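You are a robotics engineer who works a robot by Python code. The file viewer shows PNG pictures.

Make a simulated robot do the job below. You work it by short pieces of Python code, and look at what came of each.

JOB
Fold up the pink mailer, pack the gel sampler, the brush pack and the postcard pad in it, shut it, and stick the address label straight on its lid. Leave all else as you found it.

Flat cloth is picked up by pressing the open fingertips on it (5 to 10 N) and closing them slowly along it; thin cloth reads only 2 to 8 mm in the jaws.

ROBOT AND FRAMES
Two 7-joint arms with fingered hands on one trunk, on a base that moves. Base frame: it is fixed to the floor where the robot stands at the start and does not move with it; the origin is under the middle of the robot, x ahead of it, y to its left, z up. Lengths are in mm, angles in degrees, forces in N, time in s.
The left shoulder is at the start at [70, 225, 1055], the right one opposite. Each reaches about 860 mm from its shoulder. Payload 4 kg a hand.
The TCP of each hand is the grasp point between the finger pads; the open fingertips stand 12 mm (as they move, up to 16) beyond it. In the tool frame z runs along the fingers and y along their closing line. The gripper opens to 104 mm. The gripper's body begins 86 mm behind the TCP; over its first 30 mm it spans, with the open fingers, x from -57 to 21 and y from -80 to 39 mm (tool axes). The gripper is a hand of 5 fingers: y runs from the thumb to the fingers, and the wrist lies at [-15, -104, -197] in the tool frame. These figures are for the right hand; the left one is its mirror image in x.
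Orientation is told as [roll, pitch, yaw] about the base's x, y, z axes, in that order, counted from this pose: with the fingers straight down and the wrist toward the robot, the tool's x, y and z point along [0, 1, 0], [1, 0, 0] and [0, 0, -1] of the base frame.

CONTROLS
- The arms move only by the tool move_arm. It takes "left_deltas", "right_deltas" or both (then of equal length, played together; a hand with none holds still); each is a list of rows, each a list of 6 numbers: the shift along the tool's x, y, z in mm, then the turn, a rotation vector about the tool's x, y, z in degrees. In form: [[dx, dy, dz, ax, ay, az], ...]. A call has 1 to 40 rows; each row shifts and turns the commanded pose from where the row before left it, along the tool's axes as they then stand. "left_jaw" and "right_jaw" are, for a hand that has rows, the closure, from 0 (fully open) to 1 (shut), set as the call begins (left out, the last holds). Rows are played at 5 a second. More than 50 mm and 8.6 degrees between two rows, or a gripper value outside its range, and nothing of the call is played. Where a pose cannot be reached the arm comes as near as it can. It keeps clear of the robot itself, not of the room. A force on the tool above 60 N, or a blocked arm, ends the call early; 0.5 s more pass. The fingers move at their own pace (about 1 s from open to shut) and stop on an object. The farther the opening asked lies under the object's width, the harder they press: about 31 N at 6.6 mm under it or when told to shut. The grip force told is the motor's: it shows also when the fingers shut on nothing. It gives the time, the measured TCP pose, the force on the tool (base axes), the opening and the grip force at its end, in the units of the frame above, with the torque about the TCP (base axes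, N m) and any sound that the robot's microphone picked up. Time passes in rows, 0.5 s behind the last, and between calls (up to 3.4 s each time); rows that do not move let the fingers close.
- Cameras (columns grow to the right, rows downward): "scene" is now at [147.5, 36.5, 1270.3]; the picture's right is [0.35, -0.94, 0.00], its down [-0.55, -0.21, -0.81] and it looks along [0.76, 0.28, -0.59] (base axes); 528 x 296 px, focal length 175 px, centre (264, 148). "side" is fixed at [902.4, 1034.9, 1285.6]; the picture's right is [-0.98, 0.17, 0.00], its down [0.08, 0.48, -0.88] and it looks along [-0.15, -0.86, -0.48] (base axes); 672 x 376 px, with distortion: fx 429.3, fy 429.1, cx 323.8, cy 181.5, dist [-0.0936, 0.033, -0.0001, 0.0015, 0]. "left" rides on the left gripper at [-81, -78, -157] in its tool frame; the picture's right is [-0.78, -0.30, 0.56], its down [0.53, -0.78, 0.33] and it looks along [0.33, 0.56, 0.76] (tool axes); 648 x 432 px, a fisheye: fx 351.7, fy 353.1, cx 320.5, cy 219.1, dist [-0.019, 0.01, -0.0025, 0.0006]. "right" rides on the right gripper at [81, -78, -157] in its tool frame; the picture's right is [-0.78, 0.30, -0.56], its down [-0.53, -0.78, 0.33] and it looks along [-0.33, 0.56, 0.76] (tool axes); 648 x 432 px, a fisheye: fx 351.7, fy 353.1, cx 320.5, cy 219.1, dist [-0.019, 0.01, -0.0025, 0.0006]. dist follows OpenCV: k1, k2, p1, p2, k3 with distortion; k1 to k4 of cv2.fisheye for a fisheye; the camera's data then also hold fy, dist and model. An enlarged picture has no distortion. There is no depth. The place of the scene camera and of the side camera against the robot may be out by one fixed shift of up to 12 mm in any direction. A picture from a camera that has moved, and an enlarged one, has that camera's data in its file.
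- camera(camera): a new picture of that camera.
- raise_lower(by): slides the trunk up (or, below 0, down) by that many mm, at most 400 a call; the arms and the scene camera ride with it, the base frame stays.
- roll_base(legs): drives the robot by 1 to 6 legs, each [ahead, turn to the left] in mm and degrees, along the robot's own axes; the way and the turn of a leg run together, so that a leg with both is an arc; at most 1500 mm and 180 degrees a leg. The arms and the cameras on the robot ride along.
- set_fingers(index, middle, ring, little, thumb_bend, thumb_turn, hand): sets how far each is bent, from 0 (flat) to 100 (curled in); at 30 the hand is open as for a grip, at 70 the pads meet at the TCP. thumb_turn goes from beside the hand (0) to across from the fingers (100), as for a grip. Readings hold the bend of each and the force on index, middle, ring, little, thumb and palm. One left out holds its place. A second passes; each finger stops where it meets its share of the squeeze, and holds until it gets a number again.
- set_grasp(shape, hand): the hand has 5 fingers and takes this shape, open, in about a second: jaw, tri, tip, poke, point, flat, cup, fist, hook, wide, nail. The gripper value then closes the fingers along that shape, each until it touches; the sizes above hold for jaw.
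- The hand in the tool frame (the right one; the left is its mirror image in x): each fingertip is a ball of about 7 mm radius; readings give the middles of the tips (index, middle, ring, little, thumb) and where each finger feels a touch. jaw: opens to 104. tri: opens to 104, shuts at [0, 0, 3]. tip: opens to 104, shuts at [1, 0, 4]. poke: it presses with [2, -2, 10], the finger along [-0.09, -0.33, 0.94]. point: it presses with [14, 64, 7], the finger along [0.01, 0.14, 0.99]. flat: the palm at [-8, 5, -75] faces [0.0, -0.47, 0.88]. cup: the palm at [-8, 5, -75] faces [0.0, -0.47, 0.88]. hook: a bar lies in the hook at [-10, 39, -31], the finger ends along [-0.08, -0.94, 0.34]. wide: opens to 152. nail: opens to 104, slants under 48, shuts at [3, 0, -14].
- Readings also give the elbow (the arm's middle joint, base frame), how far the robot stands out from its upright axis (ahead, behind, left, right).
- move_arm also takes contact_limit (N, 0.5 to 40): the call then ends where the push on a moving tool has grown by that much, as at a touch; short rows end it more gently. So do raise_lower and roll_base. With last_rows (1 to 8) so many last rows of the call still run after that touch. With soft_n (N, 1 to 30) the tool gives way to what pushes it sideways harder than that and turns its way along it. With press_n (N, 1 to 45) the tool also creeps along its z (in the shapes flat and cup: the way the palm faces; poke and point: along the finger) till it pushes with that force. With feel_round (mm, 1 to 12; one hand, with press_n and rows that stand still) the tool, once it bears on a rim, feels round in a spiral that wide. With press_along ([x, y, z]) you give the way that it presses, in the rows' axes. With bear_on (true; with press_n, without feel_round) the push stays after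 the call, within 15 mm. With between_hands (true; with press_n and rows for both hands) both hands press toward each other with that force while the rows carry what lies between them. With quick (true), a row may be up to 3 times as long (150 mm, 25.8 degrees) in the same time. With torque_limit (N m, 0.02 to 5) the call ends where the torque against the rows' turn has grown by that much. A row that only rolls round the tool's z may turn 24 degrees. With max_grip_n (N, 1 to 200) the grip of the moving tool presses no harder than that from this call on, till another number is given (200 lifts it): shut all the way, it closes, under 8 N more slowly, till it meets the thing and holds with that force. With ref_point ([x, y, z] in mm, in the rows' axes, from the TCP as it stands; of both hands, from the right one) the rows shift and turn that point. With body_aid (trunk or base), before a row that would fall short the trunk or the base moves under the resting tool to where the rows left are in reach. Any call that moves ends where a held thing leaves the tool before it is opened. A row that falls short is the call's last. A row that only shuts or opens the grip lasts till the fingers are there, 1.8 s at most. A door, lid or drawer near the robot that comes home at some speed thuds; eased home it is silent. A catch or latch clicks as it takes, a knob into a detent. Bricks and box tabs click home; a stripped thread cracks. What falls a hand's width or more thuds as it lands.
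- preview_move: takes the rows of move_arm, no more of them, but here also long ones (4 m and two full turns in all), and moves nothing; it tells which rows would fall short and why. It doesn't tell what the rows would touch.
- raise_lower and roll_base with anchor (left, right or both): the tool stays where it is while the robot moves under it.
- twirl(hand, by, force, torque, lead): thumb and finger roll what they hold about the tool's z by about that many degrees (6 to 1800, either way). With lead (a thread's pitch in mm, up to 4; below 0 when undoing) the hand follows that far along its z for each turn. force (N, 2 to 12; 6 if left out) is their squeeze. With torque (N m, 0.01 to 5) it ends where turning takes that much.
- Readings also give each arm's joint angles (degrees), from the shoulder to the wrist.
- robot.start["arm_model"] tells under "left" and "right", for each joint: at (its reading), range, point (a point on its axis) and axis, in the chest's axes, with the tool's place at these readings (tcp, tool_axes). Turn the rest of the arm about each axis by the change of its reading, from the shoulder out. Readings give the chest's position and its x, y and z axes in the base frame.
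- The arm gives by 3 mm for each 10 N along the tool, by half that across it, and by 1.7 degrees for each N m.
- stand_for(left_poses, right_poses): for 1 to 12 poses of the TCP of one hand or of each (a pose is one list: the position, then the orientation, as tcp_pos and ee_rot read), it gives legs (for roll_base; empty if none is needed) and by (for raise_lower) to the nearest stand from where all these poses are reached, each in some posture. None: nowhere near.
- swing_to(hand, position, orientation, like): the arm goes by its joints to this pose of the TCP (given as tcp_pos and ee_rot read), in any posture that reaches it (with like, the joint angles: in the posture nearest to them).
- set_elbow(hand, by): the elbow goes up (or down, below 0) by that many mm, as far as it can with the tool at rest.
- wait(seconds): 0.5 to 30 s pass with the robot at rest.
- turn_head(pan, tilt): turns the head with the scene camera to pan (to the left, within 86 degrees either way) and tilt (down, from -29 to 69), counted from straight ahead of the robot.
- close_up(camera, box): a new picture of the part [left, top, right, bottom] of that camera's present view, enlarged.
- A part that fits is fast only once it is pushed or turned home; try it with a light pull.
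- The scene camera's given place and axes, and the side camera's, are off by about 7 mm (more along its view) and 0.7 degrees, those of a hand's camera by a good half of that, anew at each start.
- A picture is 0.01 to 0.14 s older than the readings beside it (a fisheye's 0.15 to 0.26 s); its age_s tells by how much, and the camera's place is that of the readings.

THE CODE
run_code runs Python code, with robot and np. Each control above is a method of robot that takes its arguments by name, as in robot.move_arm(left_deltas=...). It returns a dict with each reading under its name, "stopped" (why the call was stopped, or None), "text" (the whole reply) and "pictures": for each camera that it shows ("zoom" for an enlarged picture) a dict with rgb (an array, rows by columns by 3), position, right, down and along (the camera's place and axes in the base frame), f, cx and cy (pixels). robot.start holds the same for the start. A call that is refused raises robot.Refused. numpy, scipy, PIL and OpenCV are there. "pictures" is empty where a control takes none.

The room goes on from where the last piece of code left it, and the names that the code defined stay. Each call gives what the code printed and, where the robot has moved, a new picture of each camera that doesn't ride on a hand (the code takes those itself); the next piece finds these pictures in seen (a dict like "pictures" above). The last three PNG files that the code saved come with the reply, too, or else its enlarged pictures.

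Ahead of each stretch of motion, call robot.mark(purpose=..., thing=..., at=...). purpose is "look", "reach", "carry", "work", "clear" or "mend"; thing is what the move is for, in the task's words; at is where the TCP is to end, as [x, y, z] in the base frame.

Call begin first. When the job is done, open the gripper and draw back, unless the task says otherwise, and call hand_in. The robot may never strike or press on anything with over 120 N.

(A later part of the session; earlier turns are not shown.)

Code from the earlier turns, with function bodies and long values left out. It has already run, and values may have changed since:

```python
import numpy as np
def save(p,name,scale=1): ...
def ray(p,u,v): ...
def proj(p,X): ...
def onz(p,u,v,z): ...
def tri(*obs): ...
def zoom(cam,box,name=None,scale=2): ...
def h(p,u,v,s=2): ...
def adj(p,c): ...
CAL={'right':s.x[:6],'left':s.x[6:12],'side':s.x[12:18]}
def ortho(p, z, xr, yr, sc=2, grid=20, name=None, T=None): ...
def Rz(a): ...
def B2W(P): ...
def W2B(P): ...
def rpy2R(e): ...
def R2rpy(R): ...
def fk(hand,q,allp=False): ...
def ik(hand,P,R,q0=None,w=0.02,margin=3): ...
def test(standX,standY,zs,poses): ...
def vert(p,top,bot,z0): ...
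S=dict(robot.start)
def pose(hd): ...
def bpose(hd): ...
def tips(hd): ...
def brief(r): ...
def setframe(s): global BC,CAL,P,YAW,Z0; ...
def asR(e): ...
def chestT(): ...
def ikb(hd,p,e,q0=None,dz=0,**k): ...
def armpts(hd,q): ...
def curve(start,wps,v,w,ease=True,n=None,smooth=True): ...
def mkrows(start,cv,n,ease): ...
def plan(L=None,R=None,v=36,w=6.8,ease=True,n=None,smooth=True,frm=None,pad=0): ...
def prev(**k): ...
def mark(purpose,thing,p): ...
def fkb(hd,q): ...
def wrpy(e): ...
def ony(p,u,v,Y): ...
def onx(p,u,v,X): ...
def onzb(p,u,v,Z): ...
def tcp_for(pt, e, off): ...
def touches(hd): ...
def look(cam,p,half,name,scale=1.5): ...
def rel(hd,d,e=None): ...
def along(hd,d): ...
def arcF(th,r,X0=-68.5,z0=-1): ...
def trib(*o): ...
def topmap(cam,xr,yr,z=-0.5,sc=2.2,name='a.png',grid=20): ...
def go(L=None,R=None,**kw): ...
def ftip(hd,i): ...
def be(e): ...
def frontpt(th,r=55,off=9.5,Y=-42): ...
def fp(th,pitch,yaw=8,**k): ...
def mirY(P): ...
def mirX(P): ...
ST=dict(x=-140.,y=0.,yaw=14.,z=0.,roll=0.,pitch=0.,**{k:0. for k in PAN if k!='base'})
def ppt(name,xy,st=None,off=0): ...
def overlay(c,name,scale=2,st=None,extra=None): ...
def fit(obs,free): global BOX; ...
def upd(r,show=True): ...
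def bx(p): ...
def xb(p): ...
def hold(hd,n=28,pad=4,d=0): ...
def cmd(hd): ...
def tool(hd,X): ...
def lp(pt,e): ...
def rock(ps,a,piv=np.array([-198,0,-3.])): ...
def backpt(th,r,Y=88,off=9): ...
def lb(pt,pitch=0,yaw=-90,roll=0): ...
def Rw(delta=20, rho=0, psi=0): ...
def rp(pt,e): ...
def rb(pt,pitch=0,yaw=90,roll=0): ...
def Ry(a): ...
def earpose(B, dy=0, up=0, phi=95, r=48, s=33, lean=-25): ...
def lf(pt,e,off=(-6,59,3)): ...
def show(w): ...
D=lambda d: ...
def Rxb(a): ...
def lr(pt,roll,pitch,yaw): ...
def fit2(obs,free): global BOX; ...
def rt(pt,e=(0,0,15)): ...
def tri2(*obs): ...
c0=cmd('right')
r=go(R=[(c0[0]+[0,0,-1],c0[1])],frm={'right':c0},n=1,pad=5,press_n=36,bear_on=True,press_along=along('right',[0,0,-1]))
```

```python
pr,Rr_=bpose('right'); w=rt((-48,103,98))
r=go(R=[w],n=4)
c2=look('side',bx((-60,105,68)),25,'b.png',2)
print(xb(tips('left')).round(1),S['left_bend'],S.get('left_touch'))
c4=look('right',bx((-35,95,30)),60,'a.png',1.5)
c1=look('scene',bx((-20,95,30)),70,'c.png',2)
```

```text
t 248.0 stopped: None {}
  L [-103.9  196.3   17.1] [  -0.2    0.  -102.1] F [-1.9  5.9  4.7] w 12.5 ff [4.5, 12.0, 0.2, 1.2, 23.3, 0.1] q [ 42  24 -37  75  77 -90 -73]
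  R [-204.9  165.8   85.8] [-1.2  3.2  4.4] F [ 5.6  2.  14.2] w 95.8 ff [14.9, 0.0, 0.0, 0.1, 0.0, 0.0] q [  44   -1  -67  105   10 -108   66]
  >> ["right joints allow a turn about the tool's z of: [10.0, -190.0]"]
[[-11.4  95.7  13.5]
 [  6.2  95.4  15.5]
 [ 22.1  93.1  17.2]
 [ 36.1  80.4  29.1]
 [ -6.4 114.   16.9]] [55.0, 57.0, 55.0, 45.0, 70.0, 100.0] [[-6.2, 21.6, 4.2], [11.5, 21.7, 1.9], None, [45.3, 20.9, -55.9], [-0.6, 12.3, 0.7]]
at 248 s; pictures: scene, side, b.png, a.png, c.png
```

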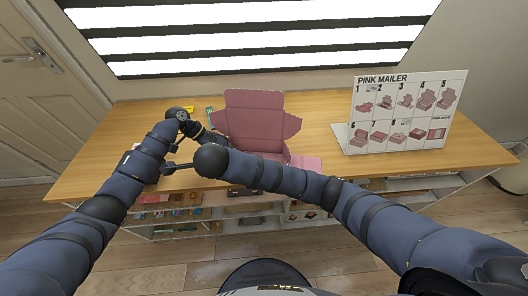

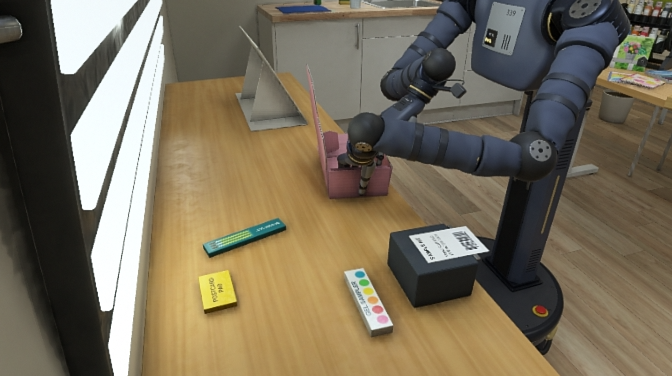

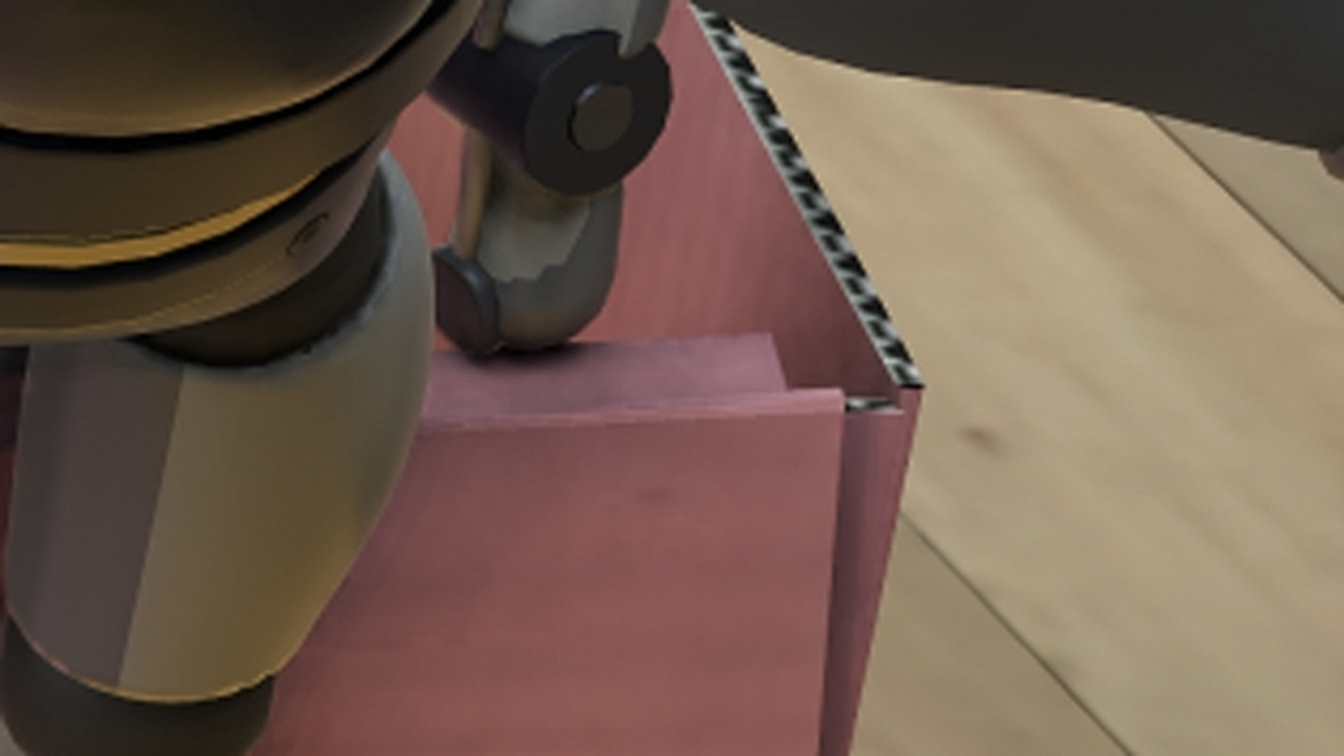

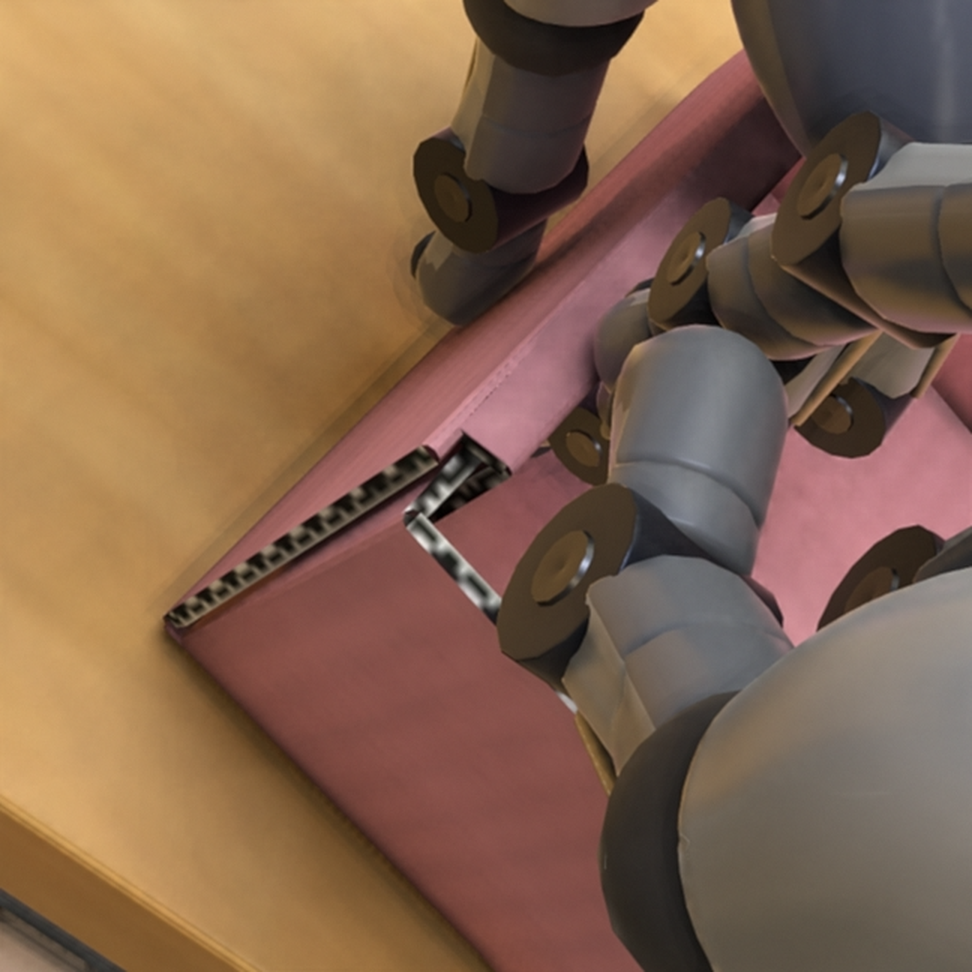

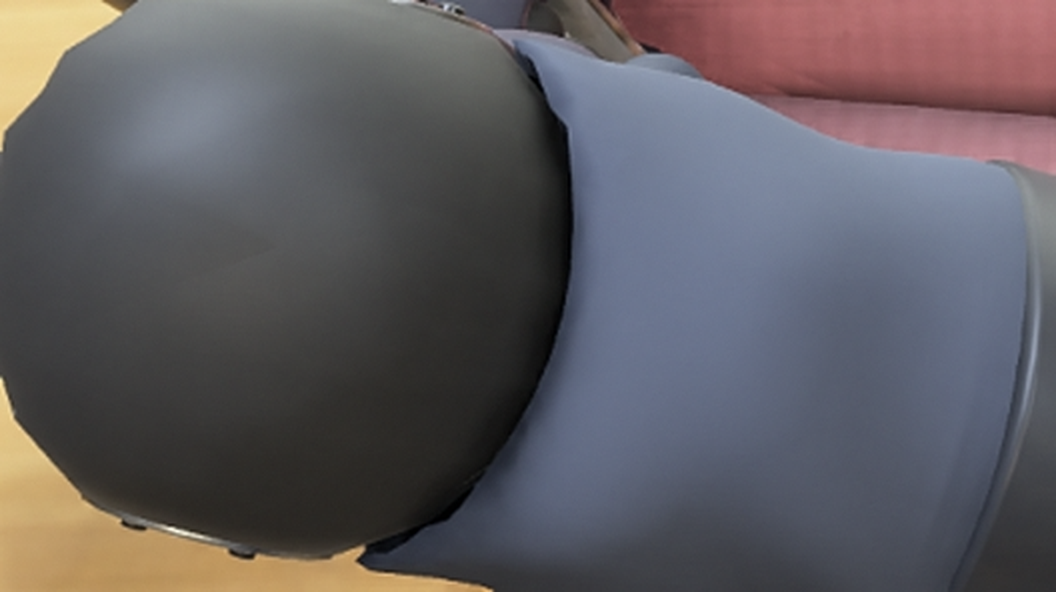

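```python
c0=cmd('right')
wp=[(c0[0]+[0,0,35],c0[1]),rt((-60,20,135),(0,0,45)),rt((-40,-60,135),(0,0,75))]
mark('clear','left roll-over flap of the mailer',wp[-1][0])
r=go(R=wp,frm={'right':c0})
c1=look('scene',bx((0,95,20)),70,'a.png',2)
c4=look('right',bx((0,100,20)),70,'c.png',1.5)
```

```text
t 251.2 stopped: None {}
  L [-103.1  193.6   15.1] [  -0.1   -0.4 -101.9] F [-1.2  0.6  4.5] w 14.2 ff [7.6, 13.3, 0.6, 0.1, 21.8, 0.1] q [ 42  24 -37  75  77 -89 -73]
  R [-186.2  -42.3  138. ] [ 1.3  2.1 64.8] F [ 0.1  0.6 -0.4] w 95.8 ff [0.0, 0.0, 0.1, 0.0, 0.1, 0.1] q [ 54  48 -57 118  75 -70  -4]
  >> ["right joints allow a turn about the tool's z of: [150.0, -180.0]"]
at 251 s; pictures: scene, side, a.png, c.png
```

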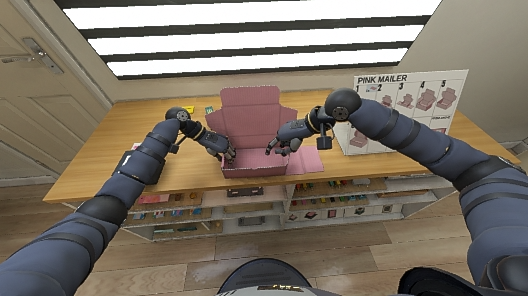

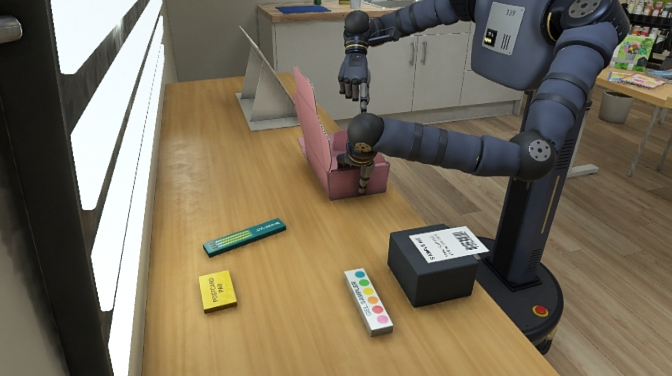

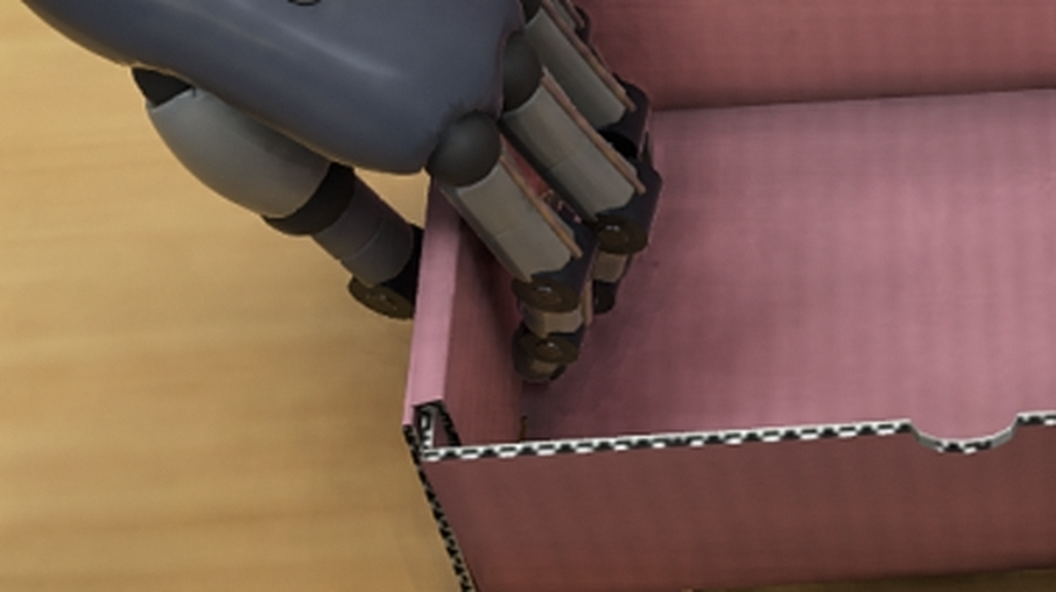

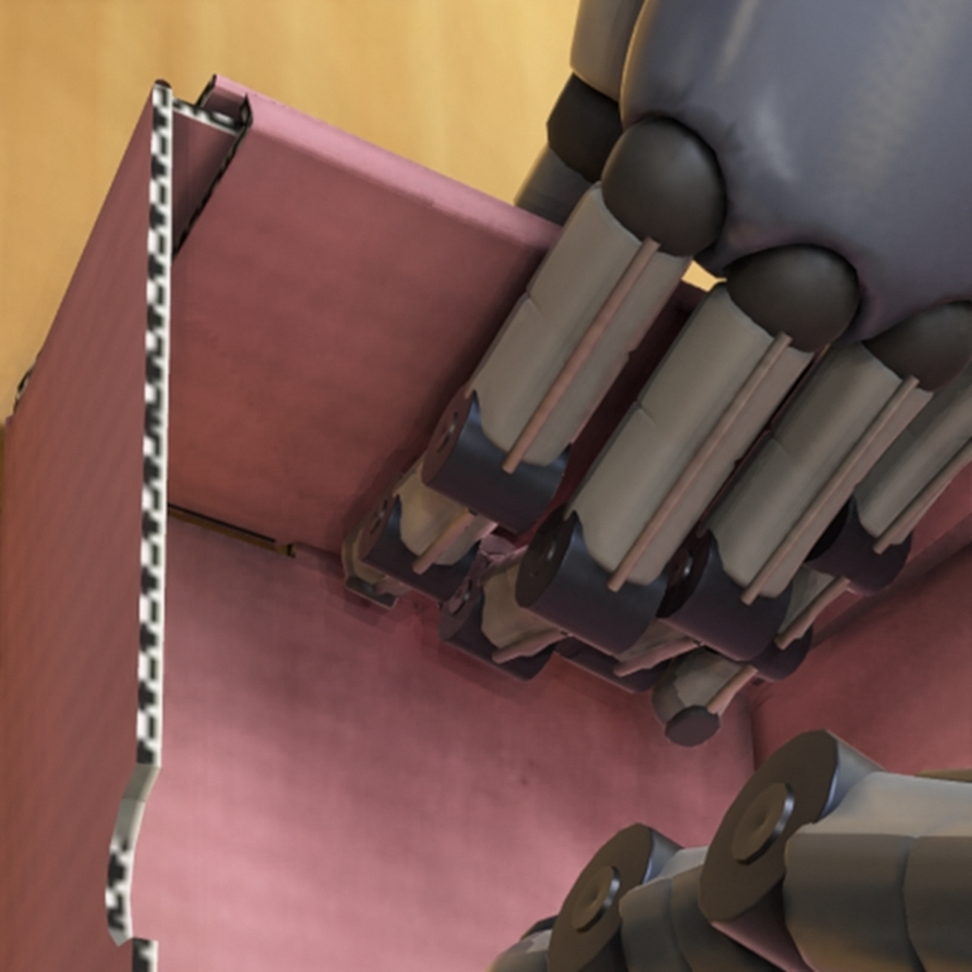

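```python
o,d=ray(*h(c4,240,530,1.5)); P=W2B(o+d*((B2W([0,0,0])[2]-o[2])/d[2])); print(P)
c5=look('right',P,18,'c.png',1.5)
c1=look('scene',P+[0,0,5],20,'a.png',2)
```

```text
[-136.88  173.56    0.  ]
at 251 s; pictures: c.png, a.png
```

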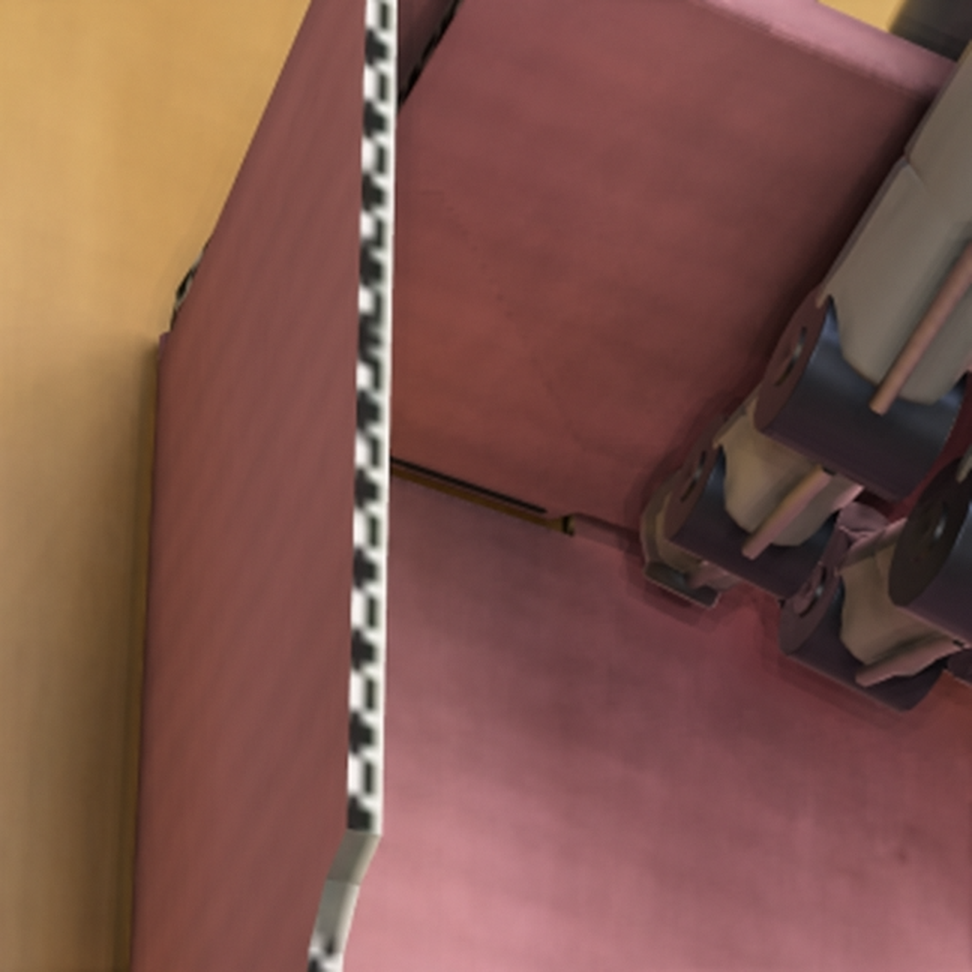

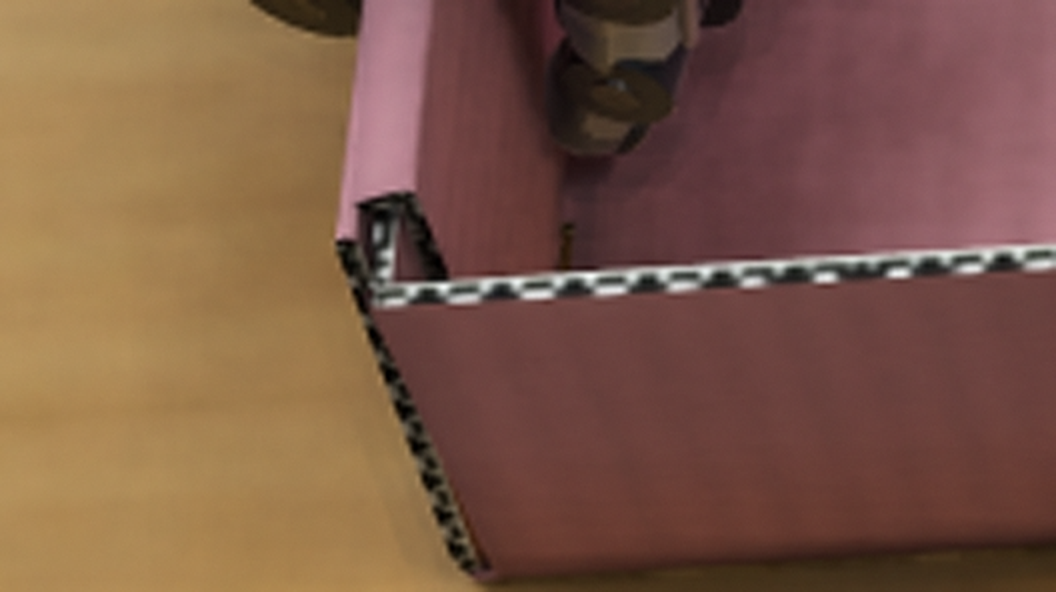

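```python
r=robot.set_fingers(index=48,middle=49,ring=48,little=42,hand='left'); upd(r)
print([l for l in r['text'].split('\n') if not l.startswith(('left_','right_'))])
print(S['left_fingertips'],S.get('left_touch'))
c5=look('right',P,22,'c.png',1.5)
c1=look('scene',P+[20,0,5],50,'a.png',2)
```

```text
t 252.5 stopped: None {}
  L [-101.9  194.    12.3] [  -0.3   -0.1 -101.8] F [-1.4 -0.4  0. ] w 7.7 ff [2.9, 0.0, 0.0, 0.0, 2.7, 0.0] q [ 42  24 -37  75  77 -89 -73]
  R [-185.8  -41.2  136.5] [ 1.5  2.1 64.8] F [-0.6 -0.2 -0.5] w 95.8 ff [0.0, 0.0, 0.1, 0.0, 0.1, 0.1] q [ 54  48 -57 118  75 -70  -4]
['time: 252.5', 'trunk travel left (down, up): [-651.0, 289.0]', 'robot x, y, heading: [161.7, 2.4, 7.6]', 'stands out: [623.0, 270.0, 429.0, 534.0]', 'chest position: [162.1, 2.3, 1155.8]', 'chest axes: [[0.9915, 0.13, -0.0002], [-0.13, 0.9915, 0.0001], [0.0002, -0.0001, 1.0]]', 'head pan, tilt: [-5.0, 49.9]']
[[-6.8, 29.1, 3.9], [9.5, 35.2, 2.0], [26.1, 35.6, -0.5], [41.6, 43.4, -12.1], [-1.0, 7.7, 1.2]] [[-6.7, 24.4, 3.0], None, None, None, [0.3, 14.9, 1.0]]
at 252 s; pictures: scene, side, c.png, a.png
```

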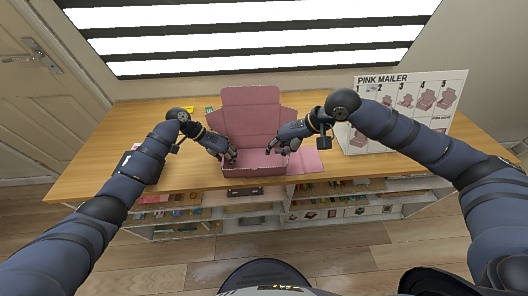

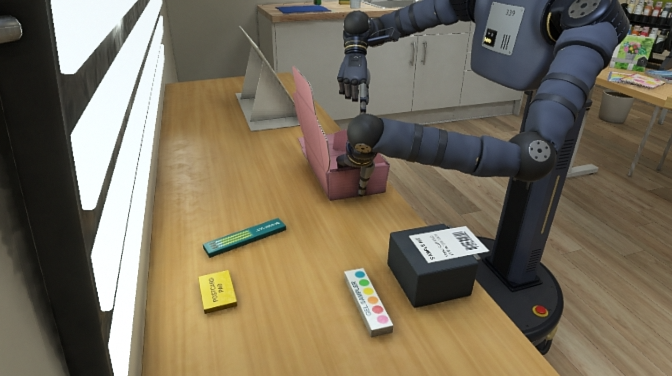

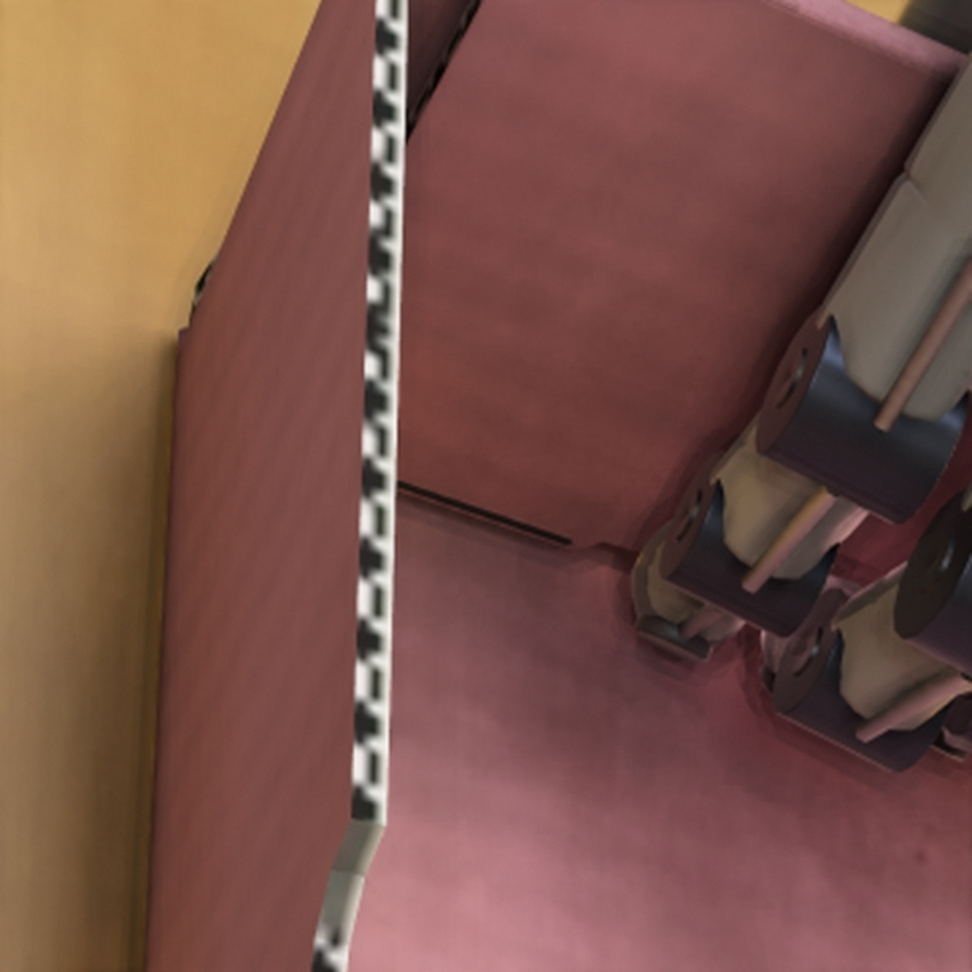

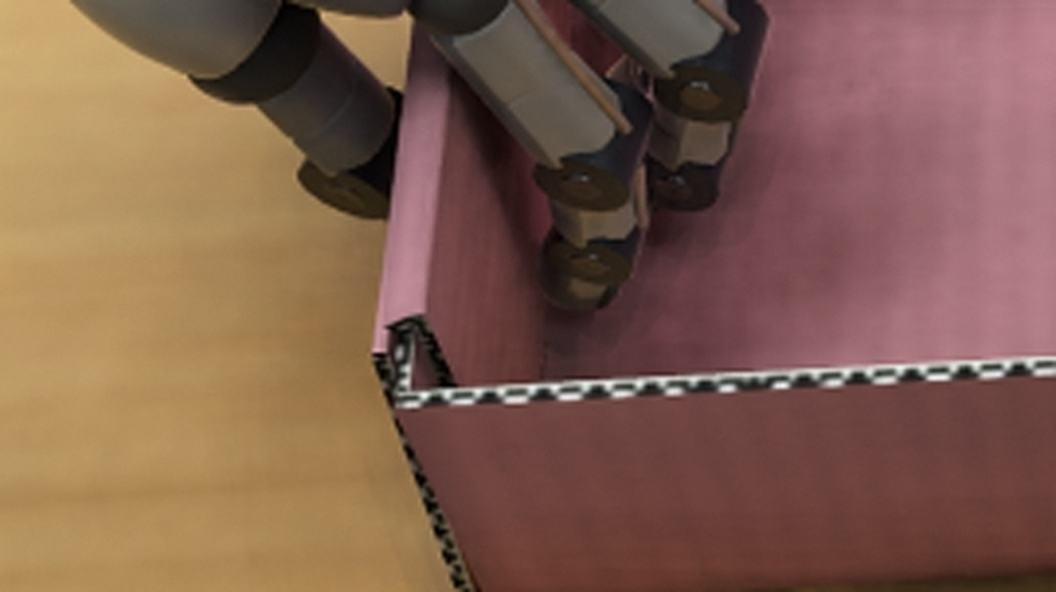

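```python
ST['z']=0; ST['roll']=0
from PIL import Image
P={}
for c in ['scene','side','left','right']:
    P[c]=robot.camera(camera=c)['pictures'][c]
def grid(cs,name):
    ims=[Image.fromarray(P[c]['rgb']).resize((int(P[c]['rgb'].shape[1]*1.5),int(P[c]['rgb'].shape[0]*1.5)),Image.LANCZOS) for c in cs]
    W=sum(i.width for i in ims);H=max(i.height for i in ims)
    o=Image.new('RGB',(W,H));x=0
    for i in ims:o.paste(i,(x,0));x+=i.width
    o.save(name)
grid(['scene','side'],'a.png');grid(['left'],'b.png');grid(['right'],'c.png')
print(S['text'])
```

```text
time: 0.0
left_tcp_pos: [414.3, 450.2, 1034.3]
left_ee_rot: [0.0, 0.0, 0.0]
left_contact_force: [-0.1, 0.2, 0.8]
left_wrist_torque: [-0.02, 0.02, 0.0]
left_width: 103.5
left_grasp_force: 0.1
left_shape: jaw
left_bend: [30.0, 30.0, 30.0, 30.0, 30.0, 97.0]
left_finger forces: [0.1, 0.0, 0.1, 0.1, 0.0, 0.0]
left_fingertips: [[-6.0, 58.0, 3.2], [10.7, 59.6, 3.6], [27.8, 59.5, 0.5], [43.1, 56.7, -18.6], [0.3, -58.9, 1.9]]
left_joint angles: [19.8, 80.1, 23.7, 114.2, 83.9, -99.5, 20.3]
left_elbow: [103.1, 554.5, 1015.5]
right_tcp_pos: [505.4, 58.2, 1055.5]
right_ee_rot: [-0.1, 0.1, -0.1]
right_contact_force: [-0.5, -0.2, 0.3]
right_wrist_torque: [-0.01, -0.02, -0.05]
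right_width: 103.7
right_grasp_force: 0.1
right_shape: jaw
right_bend: [30.0, 30.0, 30.0, 30.0, 30.0, 97.0]
right_finger forces: [0.0, 0.0, 0.0, 0.0, 0.0, 0.0]
right_fingertips: [[5.4, 59.1, 2.6], [-10.9, 59.5, 4.6], [-28.2, 58.2, -0.7], [-42.9, 56.9, -18.9], [0.2, -59.4, 2.3]]
right_joint angles: [111.4, 8.9, -78.8, 92.9, -105.1, 99.2, -98.8]
right_elbow: [374.6, -256.5, 1178.6]
trunk travel left (down, up): [-550.0, 390.0]
robot x, y, heading: [4.5, -2.4, -0.2]
stands out: [582.0, 270.0, 620.0, 317.0]
chest position: [-0.4, 0.3, 1055.5]
chest axes: [[1.0, 0.0, -0.0002], [0.0, 1.0, -0.0002], [0.0002, 0.0002, 1.0]]
head pan, tilt: [20.4, 36.0]
at 252 s; pictures: a.png, b.png, c.png
```

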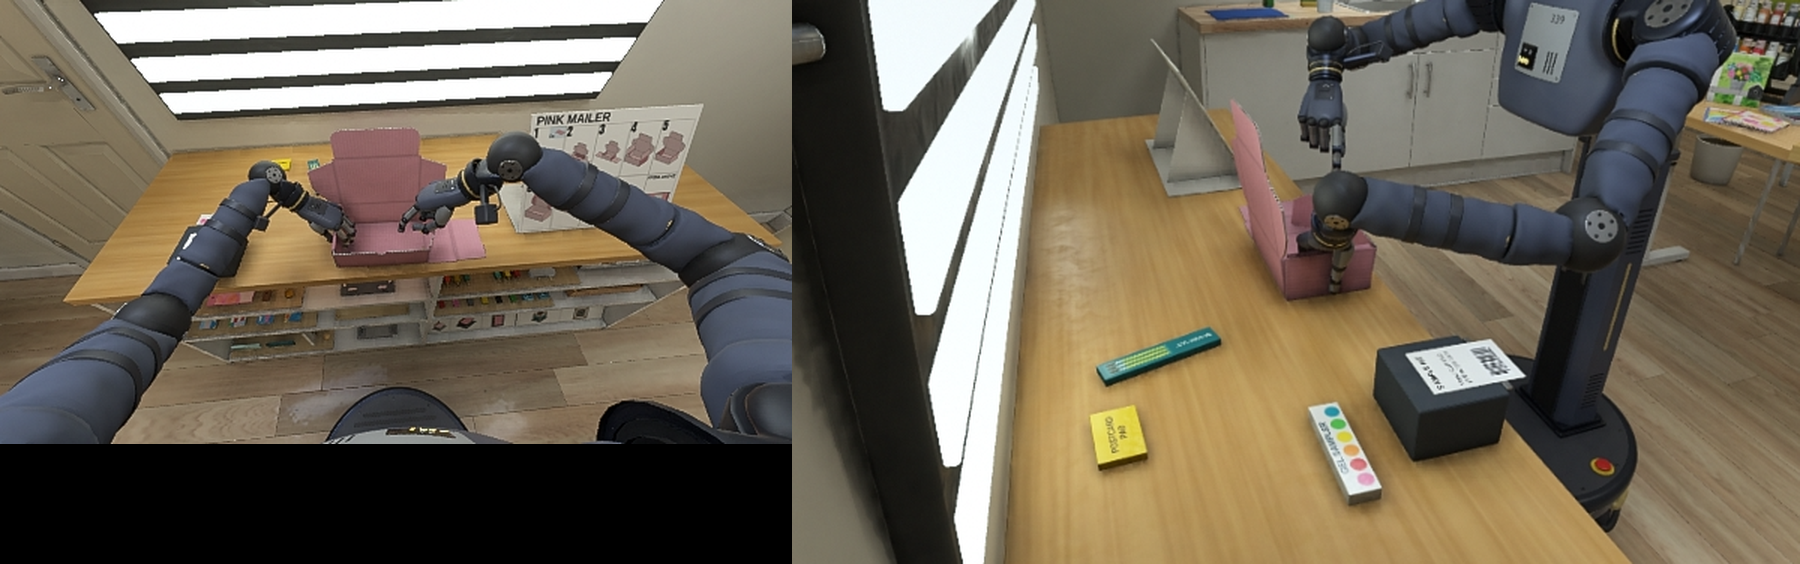

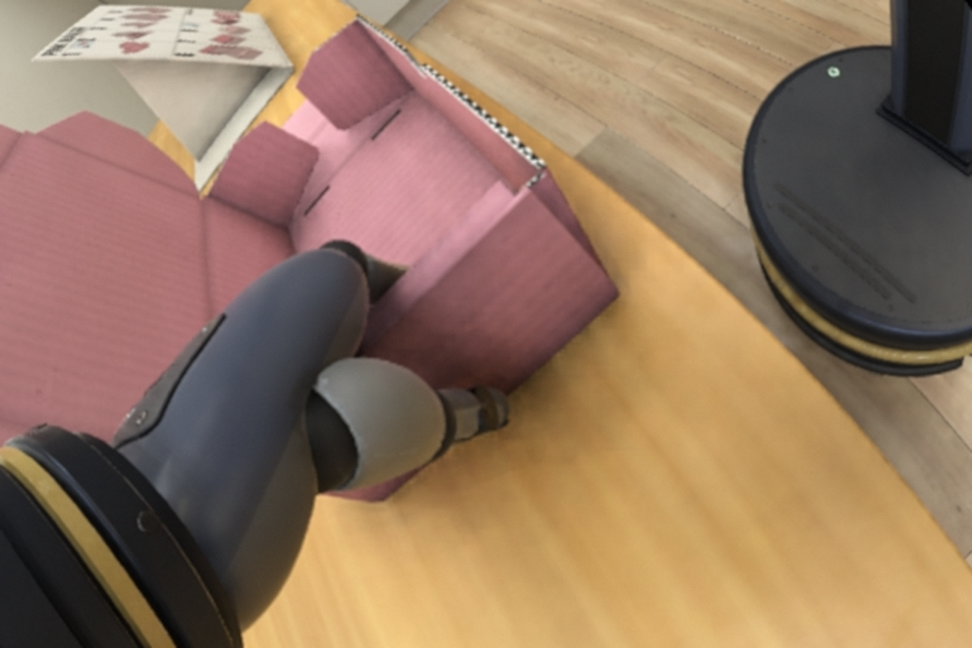

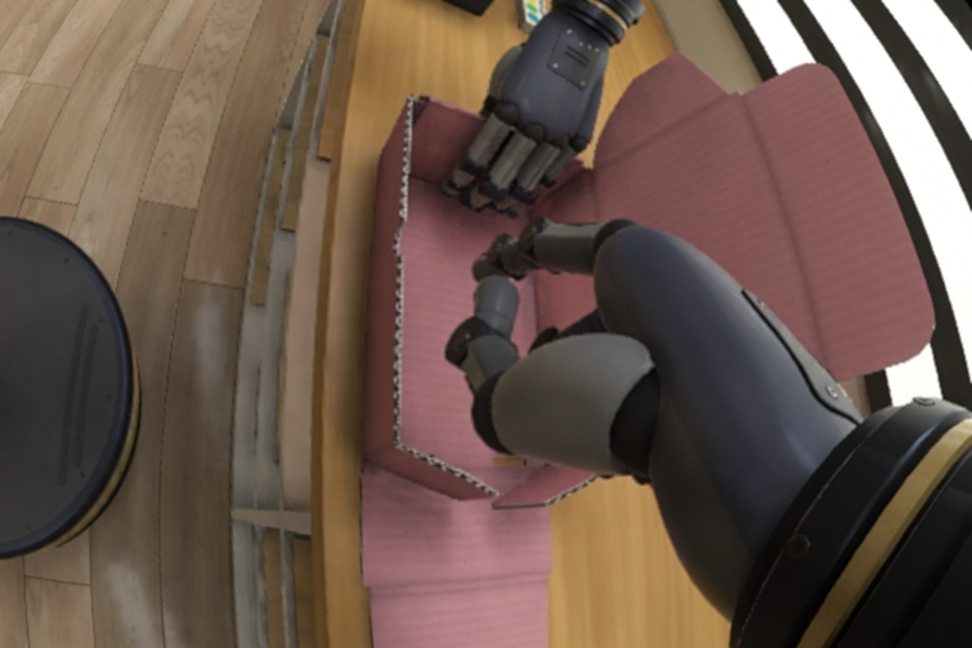

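```python
def zoom(cam,box,name,sc=1.5):
    p=robot.close_up(camera=cam,box=box)['pictures']['zoom']
    im=Image.fromarray(p['rgb']); im=im.resize((int(im.width*sc),int(im.height*sc)),Image.LANCZOS); im.save(name)
    print(name,p['rgb'].shape,p['f'])
    return p
za=zoom('right',[245,50,395,150],'a.png')
zb=zoom('left',[260,60,420,210],'b.png')
zc=zoom('side',[315,130,405,205],'c.png')
brief(S)
```

```text
a.png (648, 648, 3) 1369.6
b.png (648, 648, 3) 1289.2
c.png (378, 672, 3) 2152.2
t 252.5 stopped: None {}
  L [-101.9  194.    12.3] [  -0.3   -0.1 -101.8] F [-1.4 -0.4  0. ] w 7.7 ff [2.9, 0.0, 0.0, 0.0, 2.7, 0.0] q [ 42  24 -37  75  77 -89 -73]
  R [-185.8  -41.2  136.5] [ 1.5  2.1 64.8] F [-0.6 -0.2 -0.5] w 95.8 ff [0.0, 0.0, 0.1, 0.0, 0.1, 0.1] q [ 54  48 -57 118  75 -70  -4]
at 252 s; pictures: a.png, b.png, c.png
```

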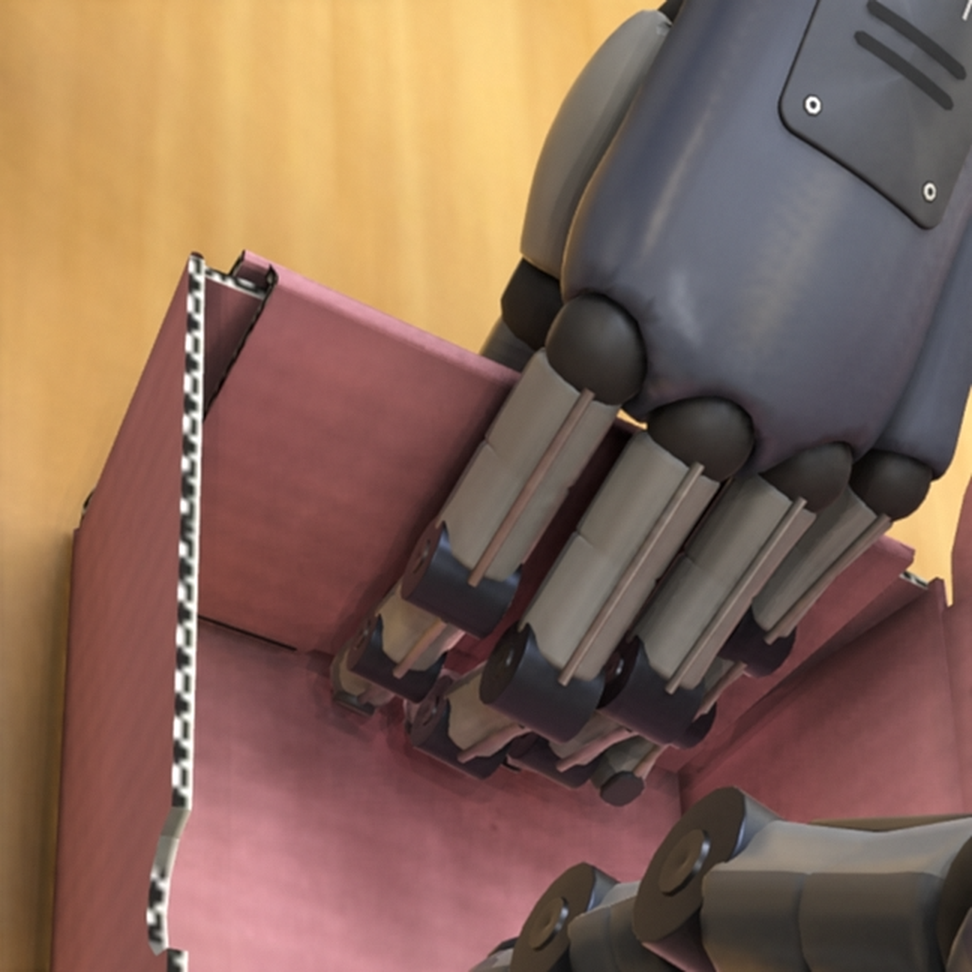

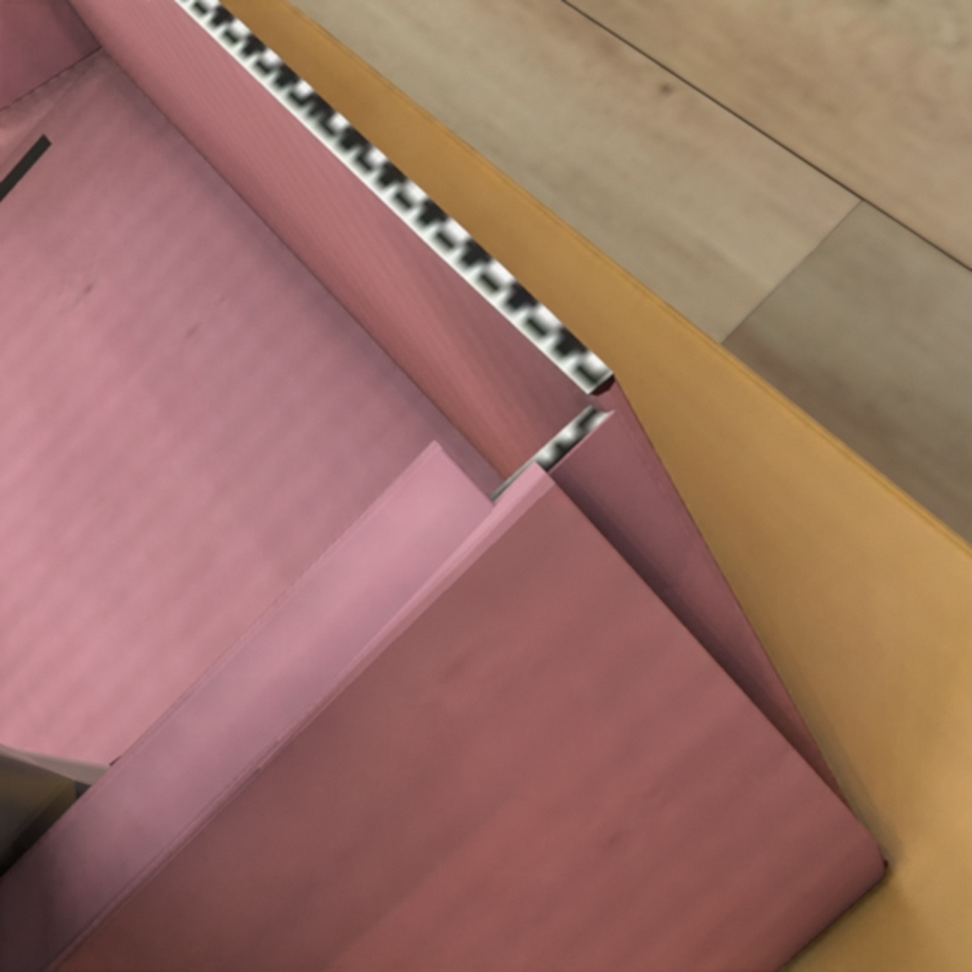

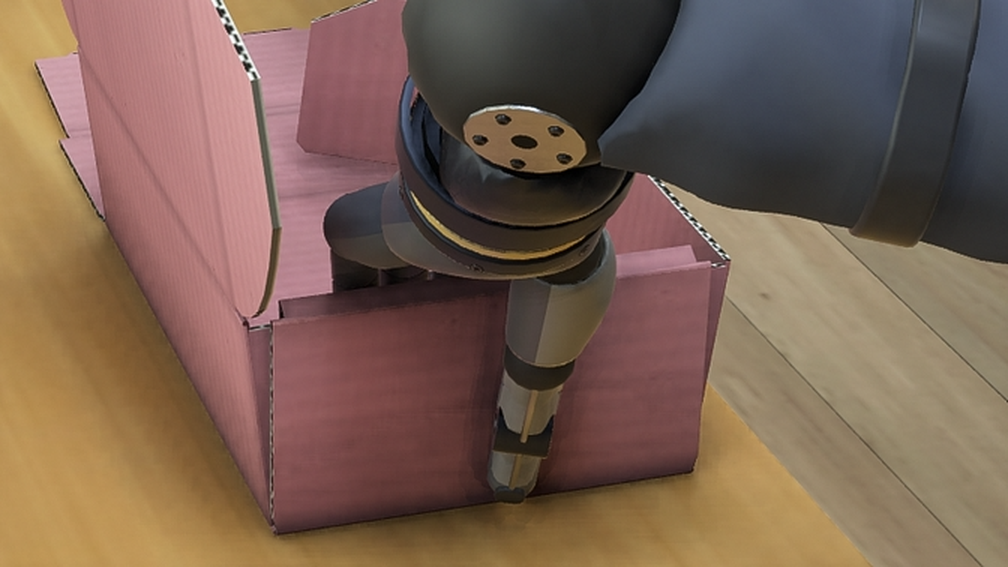

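```python
import dis
A_=adj(za,CAL['right']);B_=adj(zb,CAL['left']);C_=adj(zc,CAL['side'])
pts={'outer top front':((245,252),(555,480),(710,263)),
'strip inner front':((272,265),(437,443),(690,245)),
'front wall top L':((195,253),(613,377),(731,262)),
'outer bottom front':(None,(887,868),(694,471))}
for k,(a,b,c) in pts.items():
    o=[]
    if a:o.append(h(A_,*a,1.5))
    if b:o.append(h(B_,*b,1.5))
    if c:o.append(h(C_,*c,1.5))
    print(k,tri2(*o))
print(onz(*h(C_,277,533,1.5),-3), onz(*h(C_,694,471,1.5),-3), onz(*h(B_,887,868,1.5),-3))
print(W2B(B_['position']) if False else '', [ (n,np.round(B2W(p['position']),1), np.round(W2B(p['position']),1)) for n,p in (('R',A_),('L',B_))])
```

```text
outer top front (array([-171.81,  182.87,   71.57]), [0.7, 0.6, 0.5])
strip inner front (array([-168.19,  177.06,   76.04]), [2.0, 1.4, 1.3])
front wall top L (array([-179.93,  179.7 ,   70.23]), [0.6, 1.5, 1.4])
outer bottom front (array([-171.47,  179.67,   -4.29]), [1.3, 1.3])
[  536.01 -1022.62    -3.  ] [  198.96 -1058.65    -3.  ] [ 653.74 -285.43   -3.  ]
 [('R', array([1340.8,    6. , 1823.1]), array([-282.7,  -71.8,  296.5])), ('L', array([1357. ,  381.6, 1698.7]), array([-166.3,  285.7,  172.1]))]
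at 252 s; pictures: none, as the robot has not moved
```

```python
def zoomc(cam,pt,half,name,crop=None,out=900):
    p0=adj(robot.camera(camera=cam)['pictures'][cam],CAL[cam])
    p=look(cam,pt,half,name,1.5)
    return p
za2=look('right',(-171,180,70),14,'a.png',1.5)
zb2=look('left',(-171,180,70),14,'b.png',1.5)
zc2=look('right',(-138,174,0),25,'c.png',1.5)
```

```text
a.png (648, 648, 3) 2417.3
b.png (648, 648, 3) 2417.3
c.png (648, 648, 3) 2417.3
at 252 s; pictures: a.png, b.png, c.png
```

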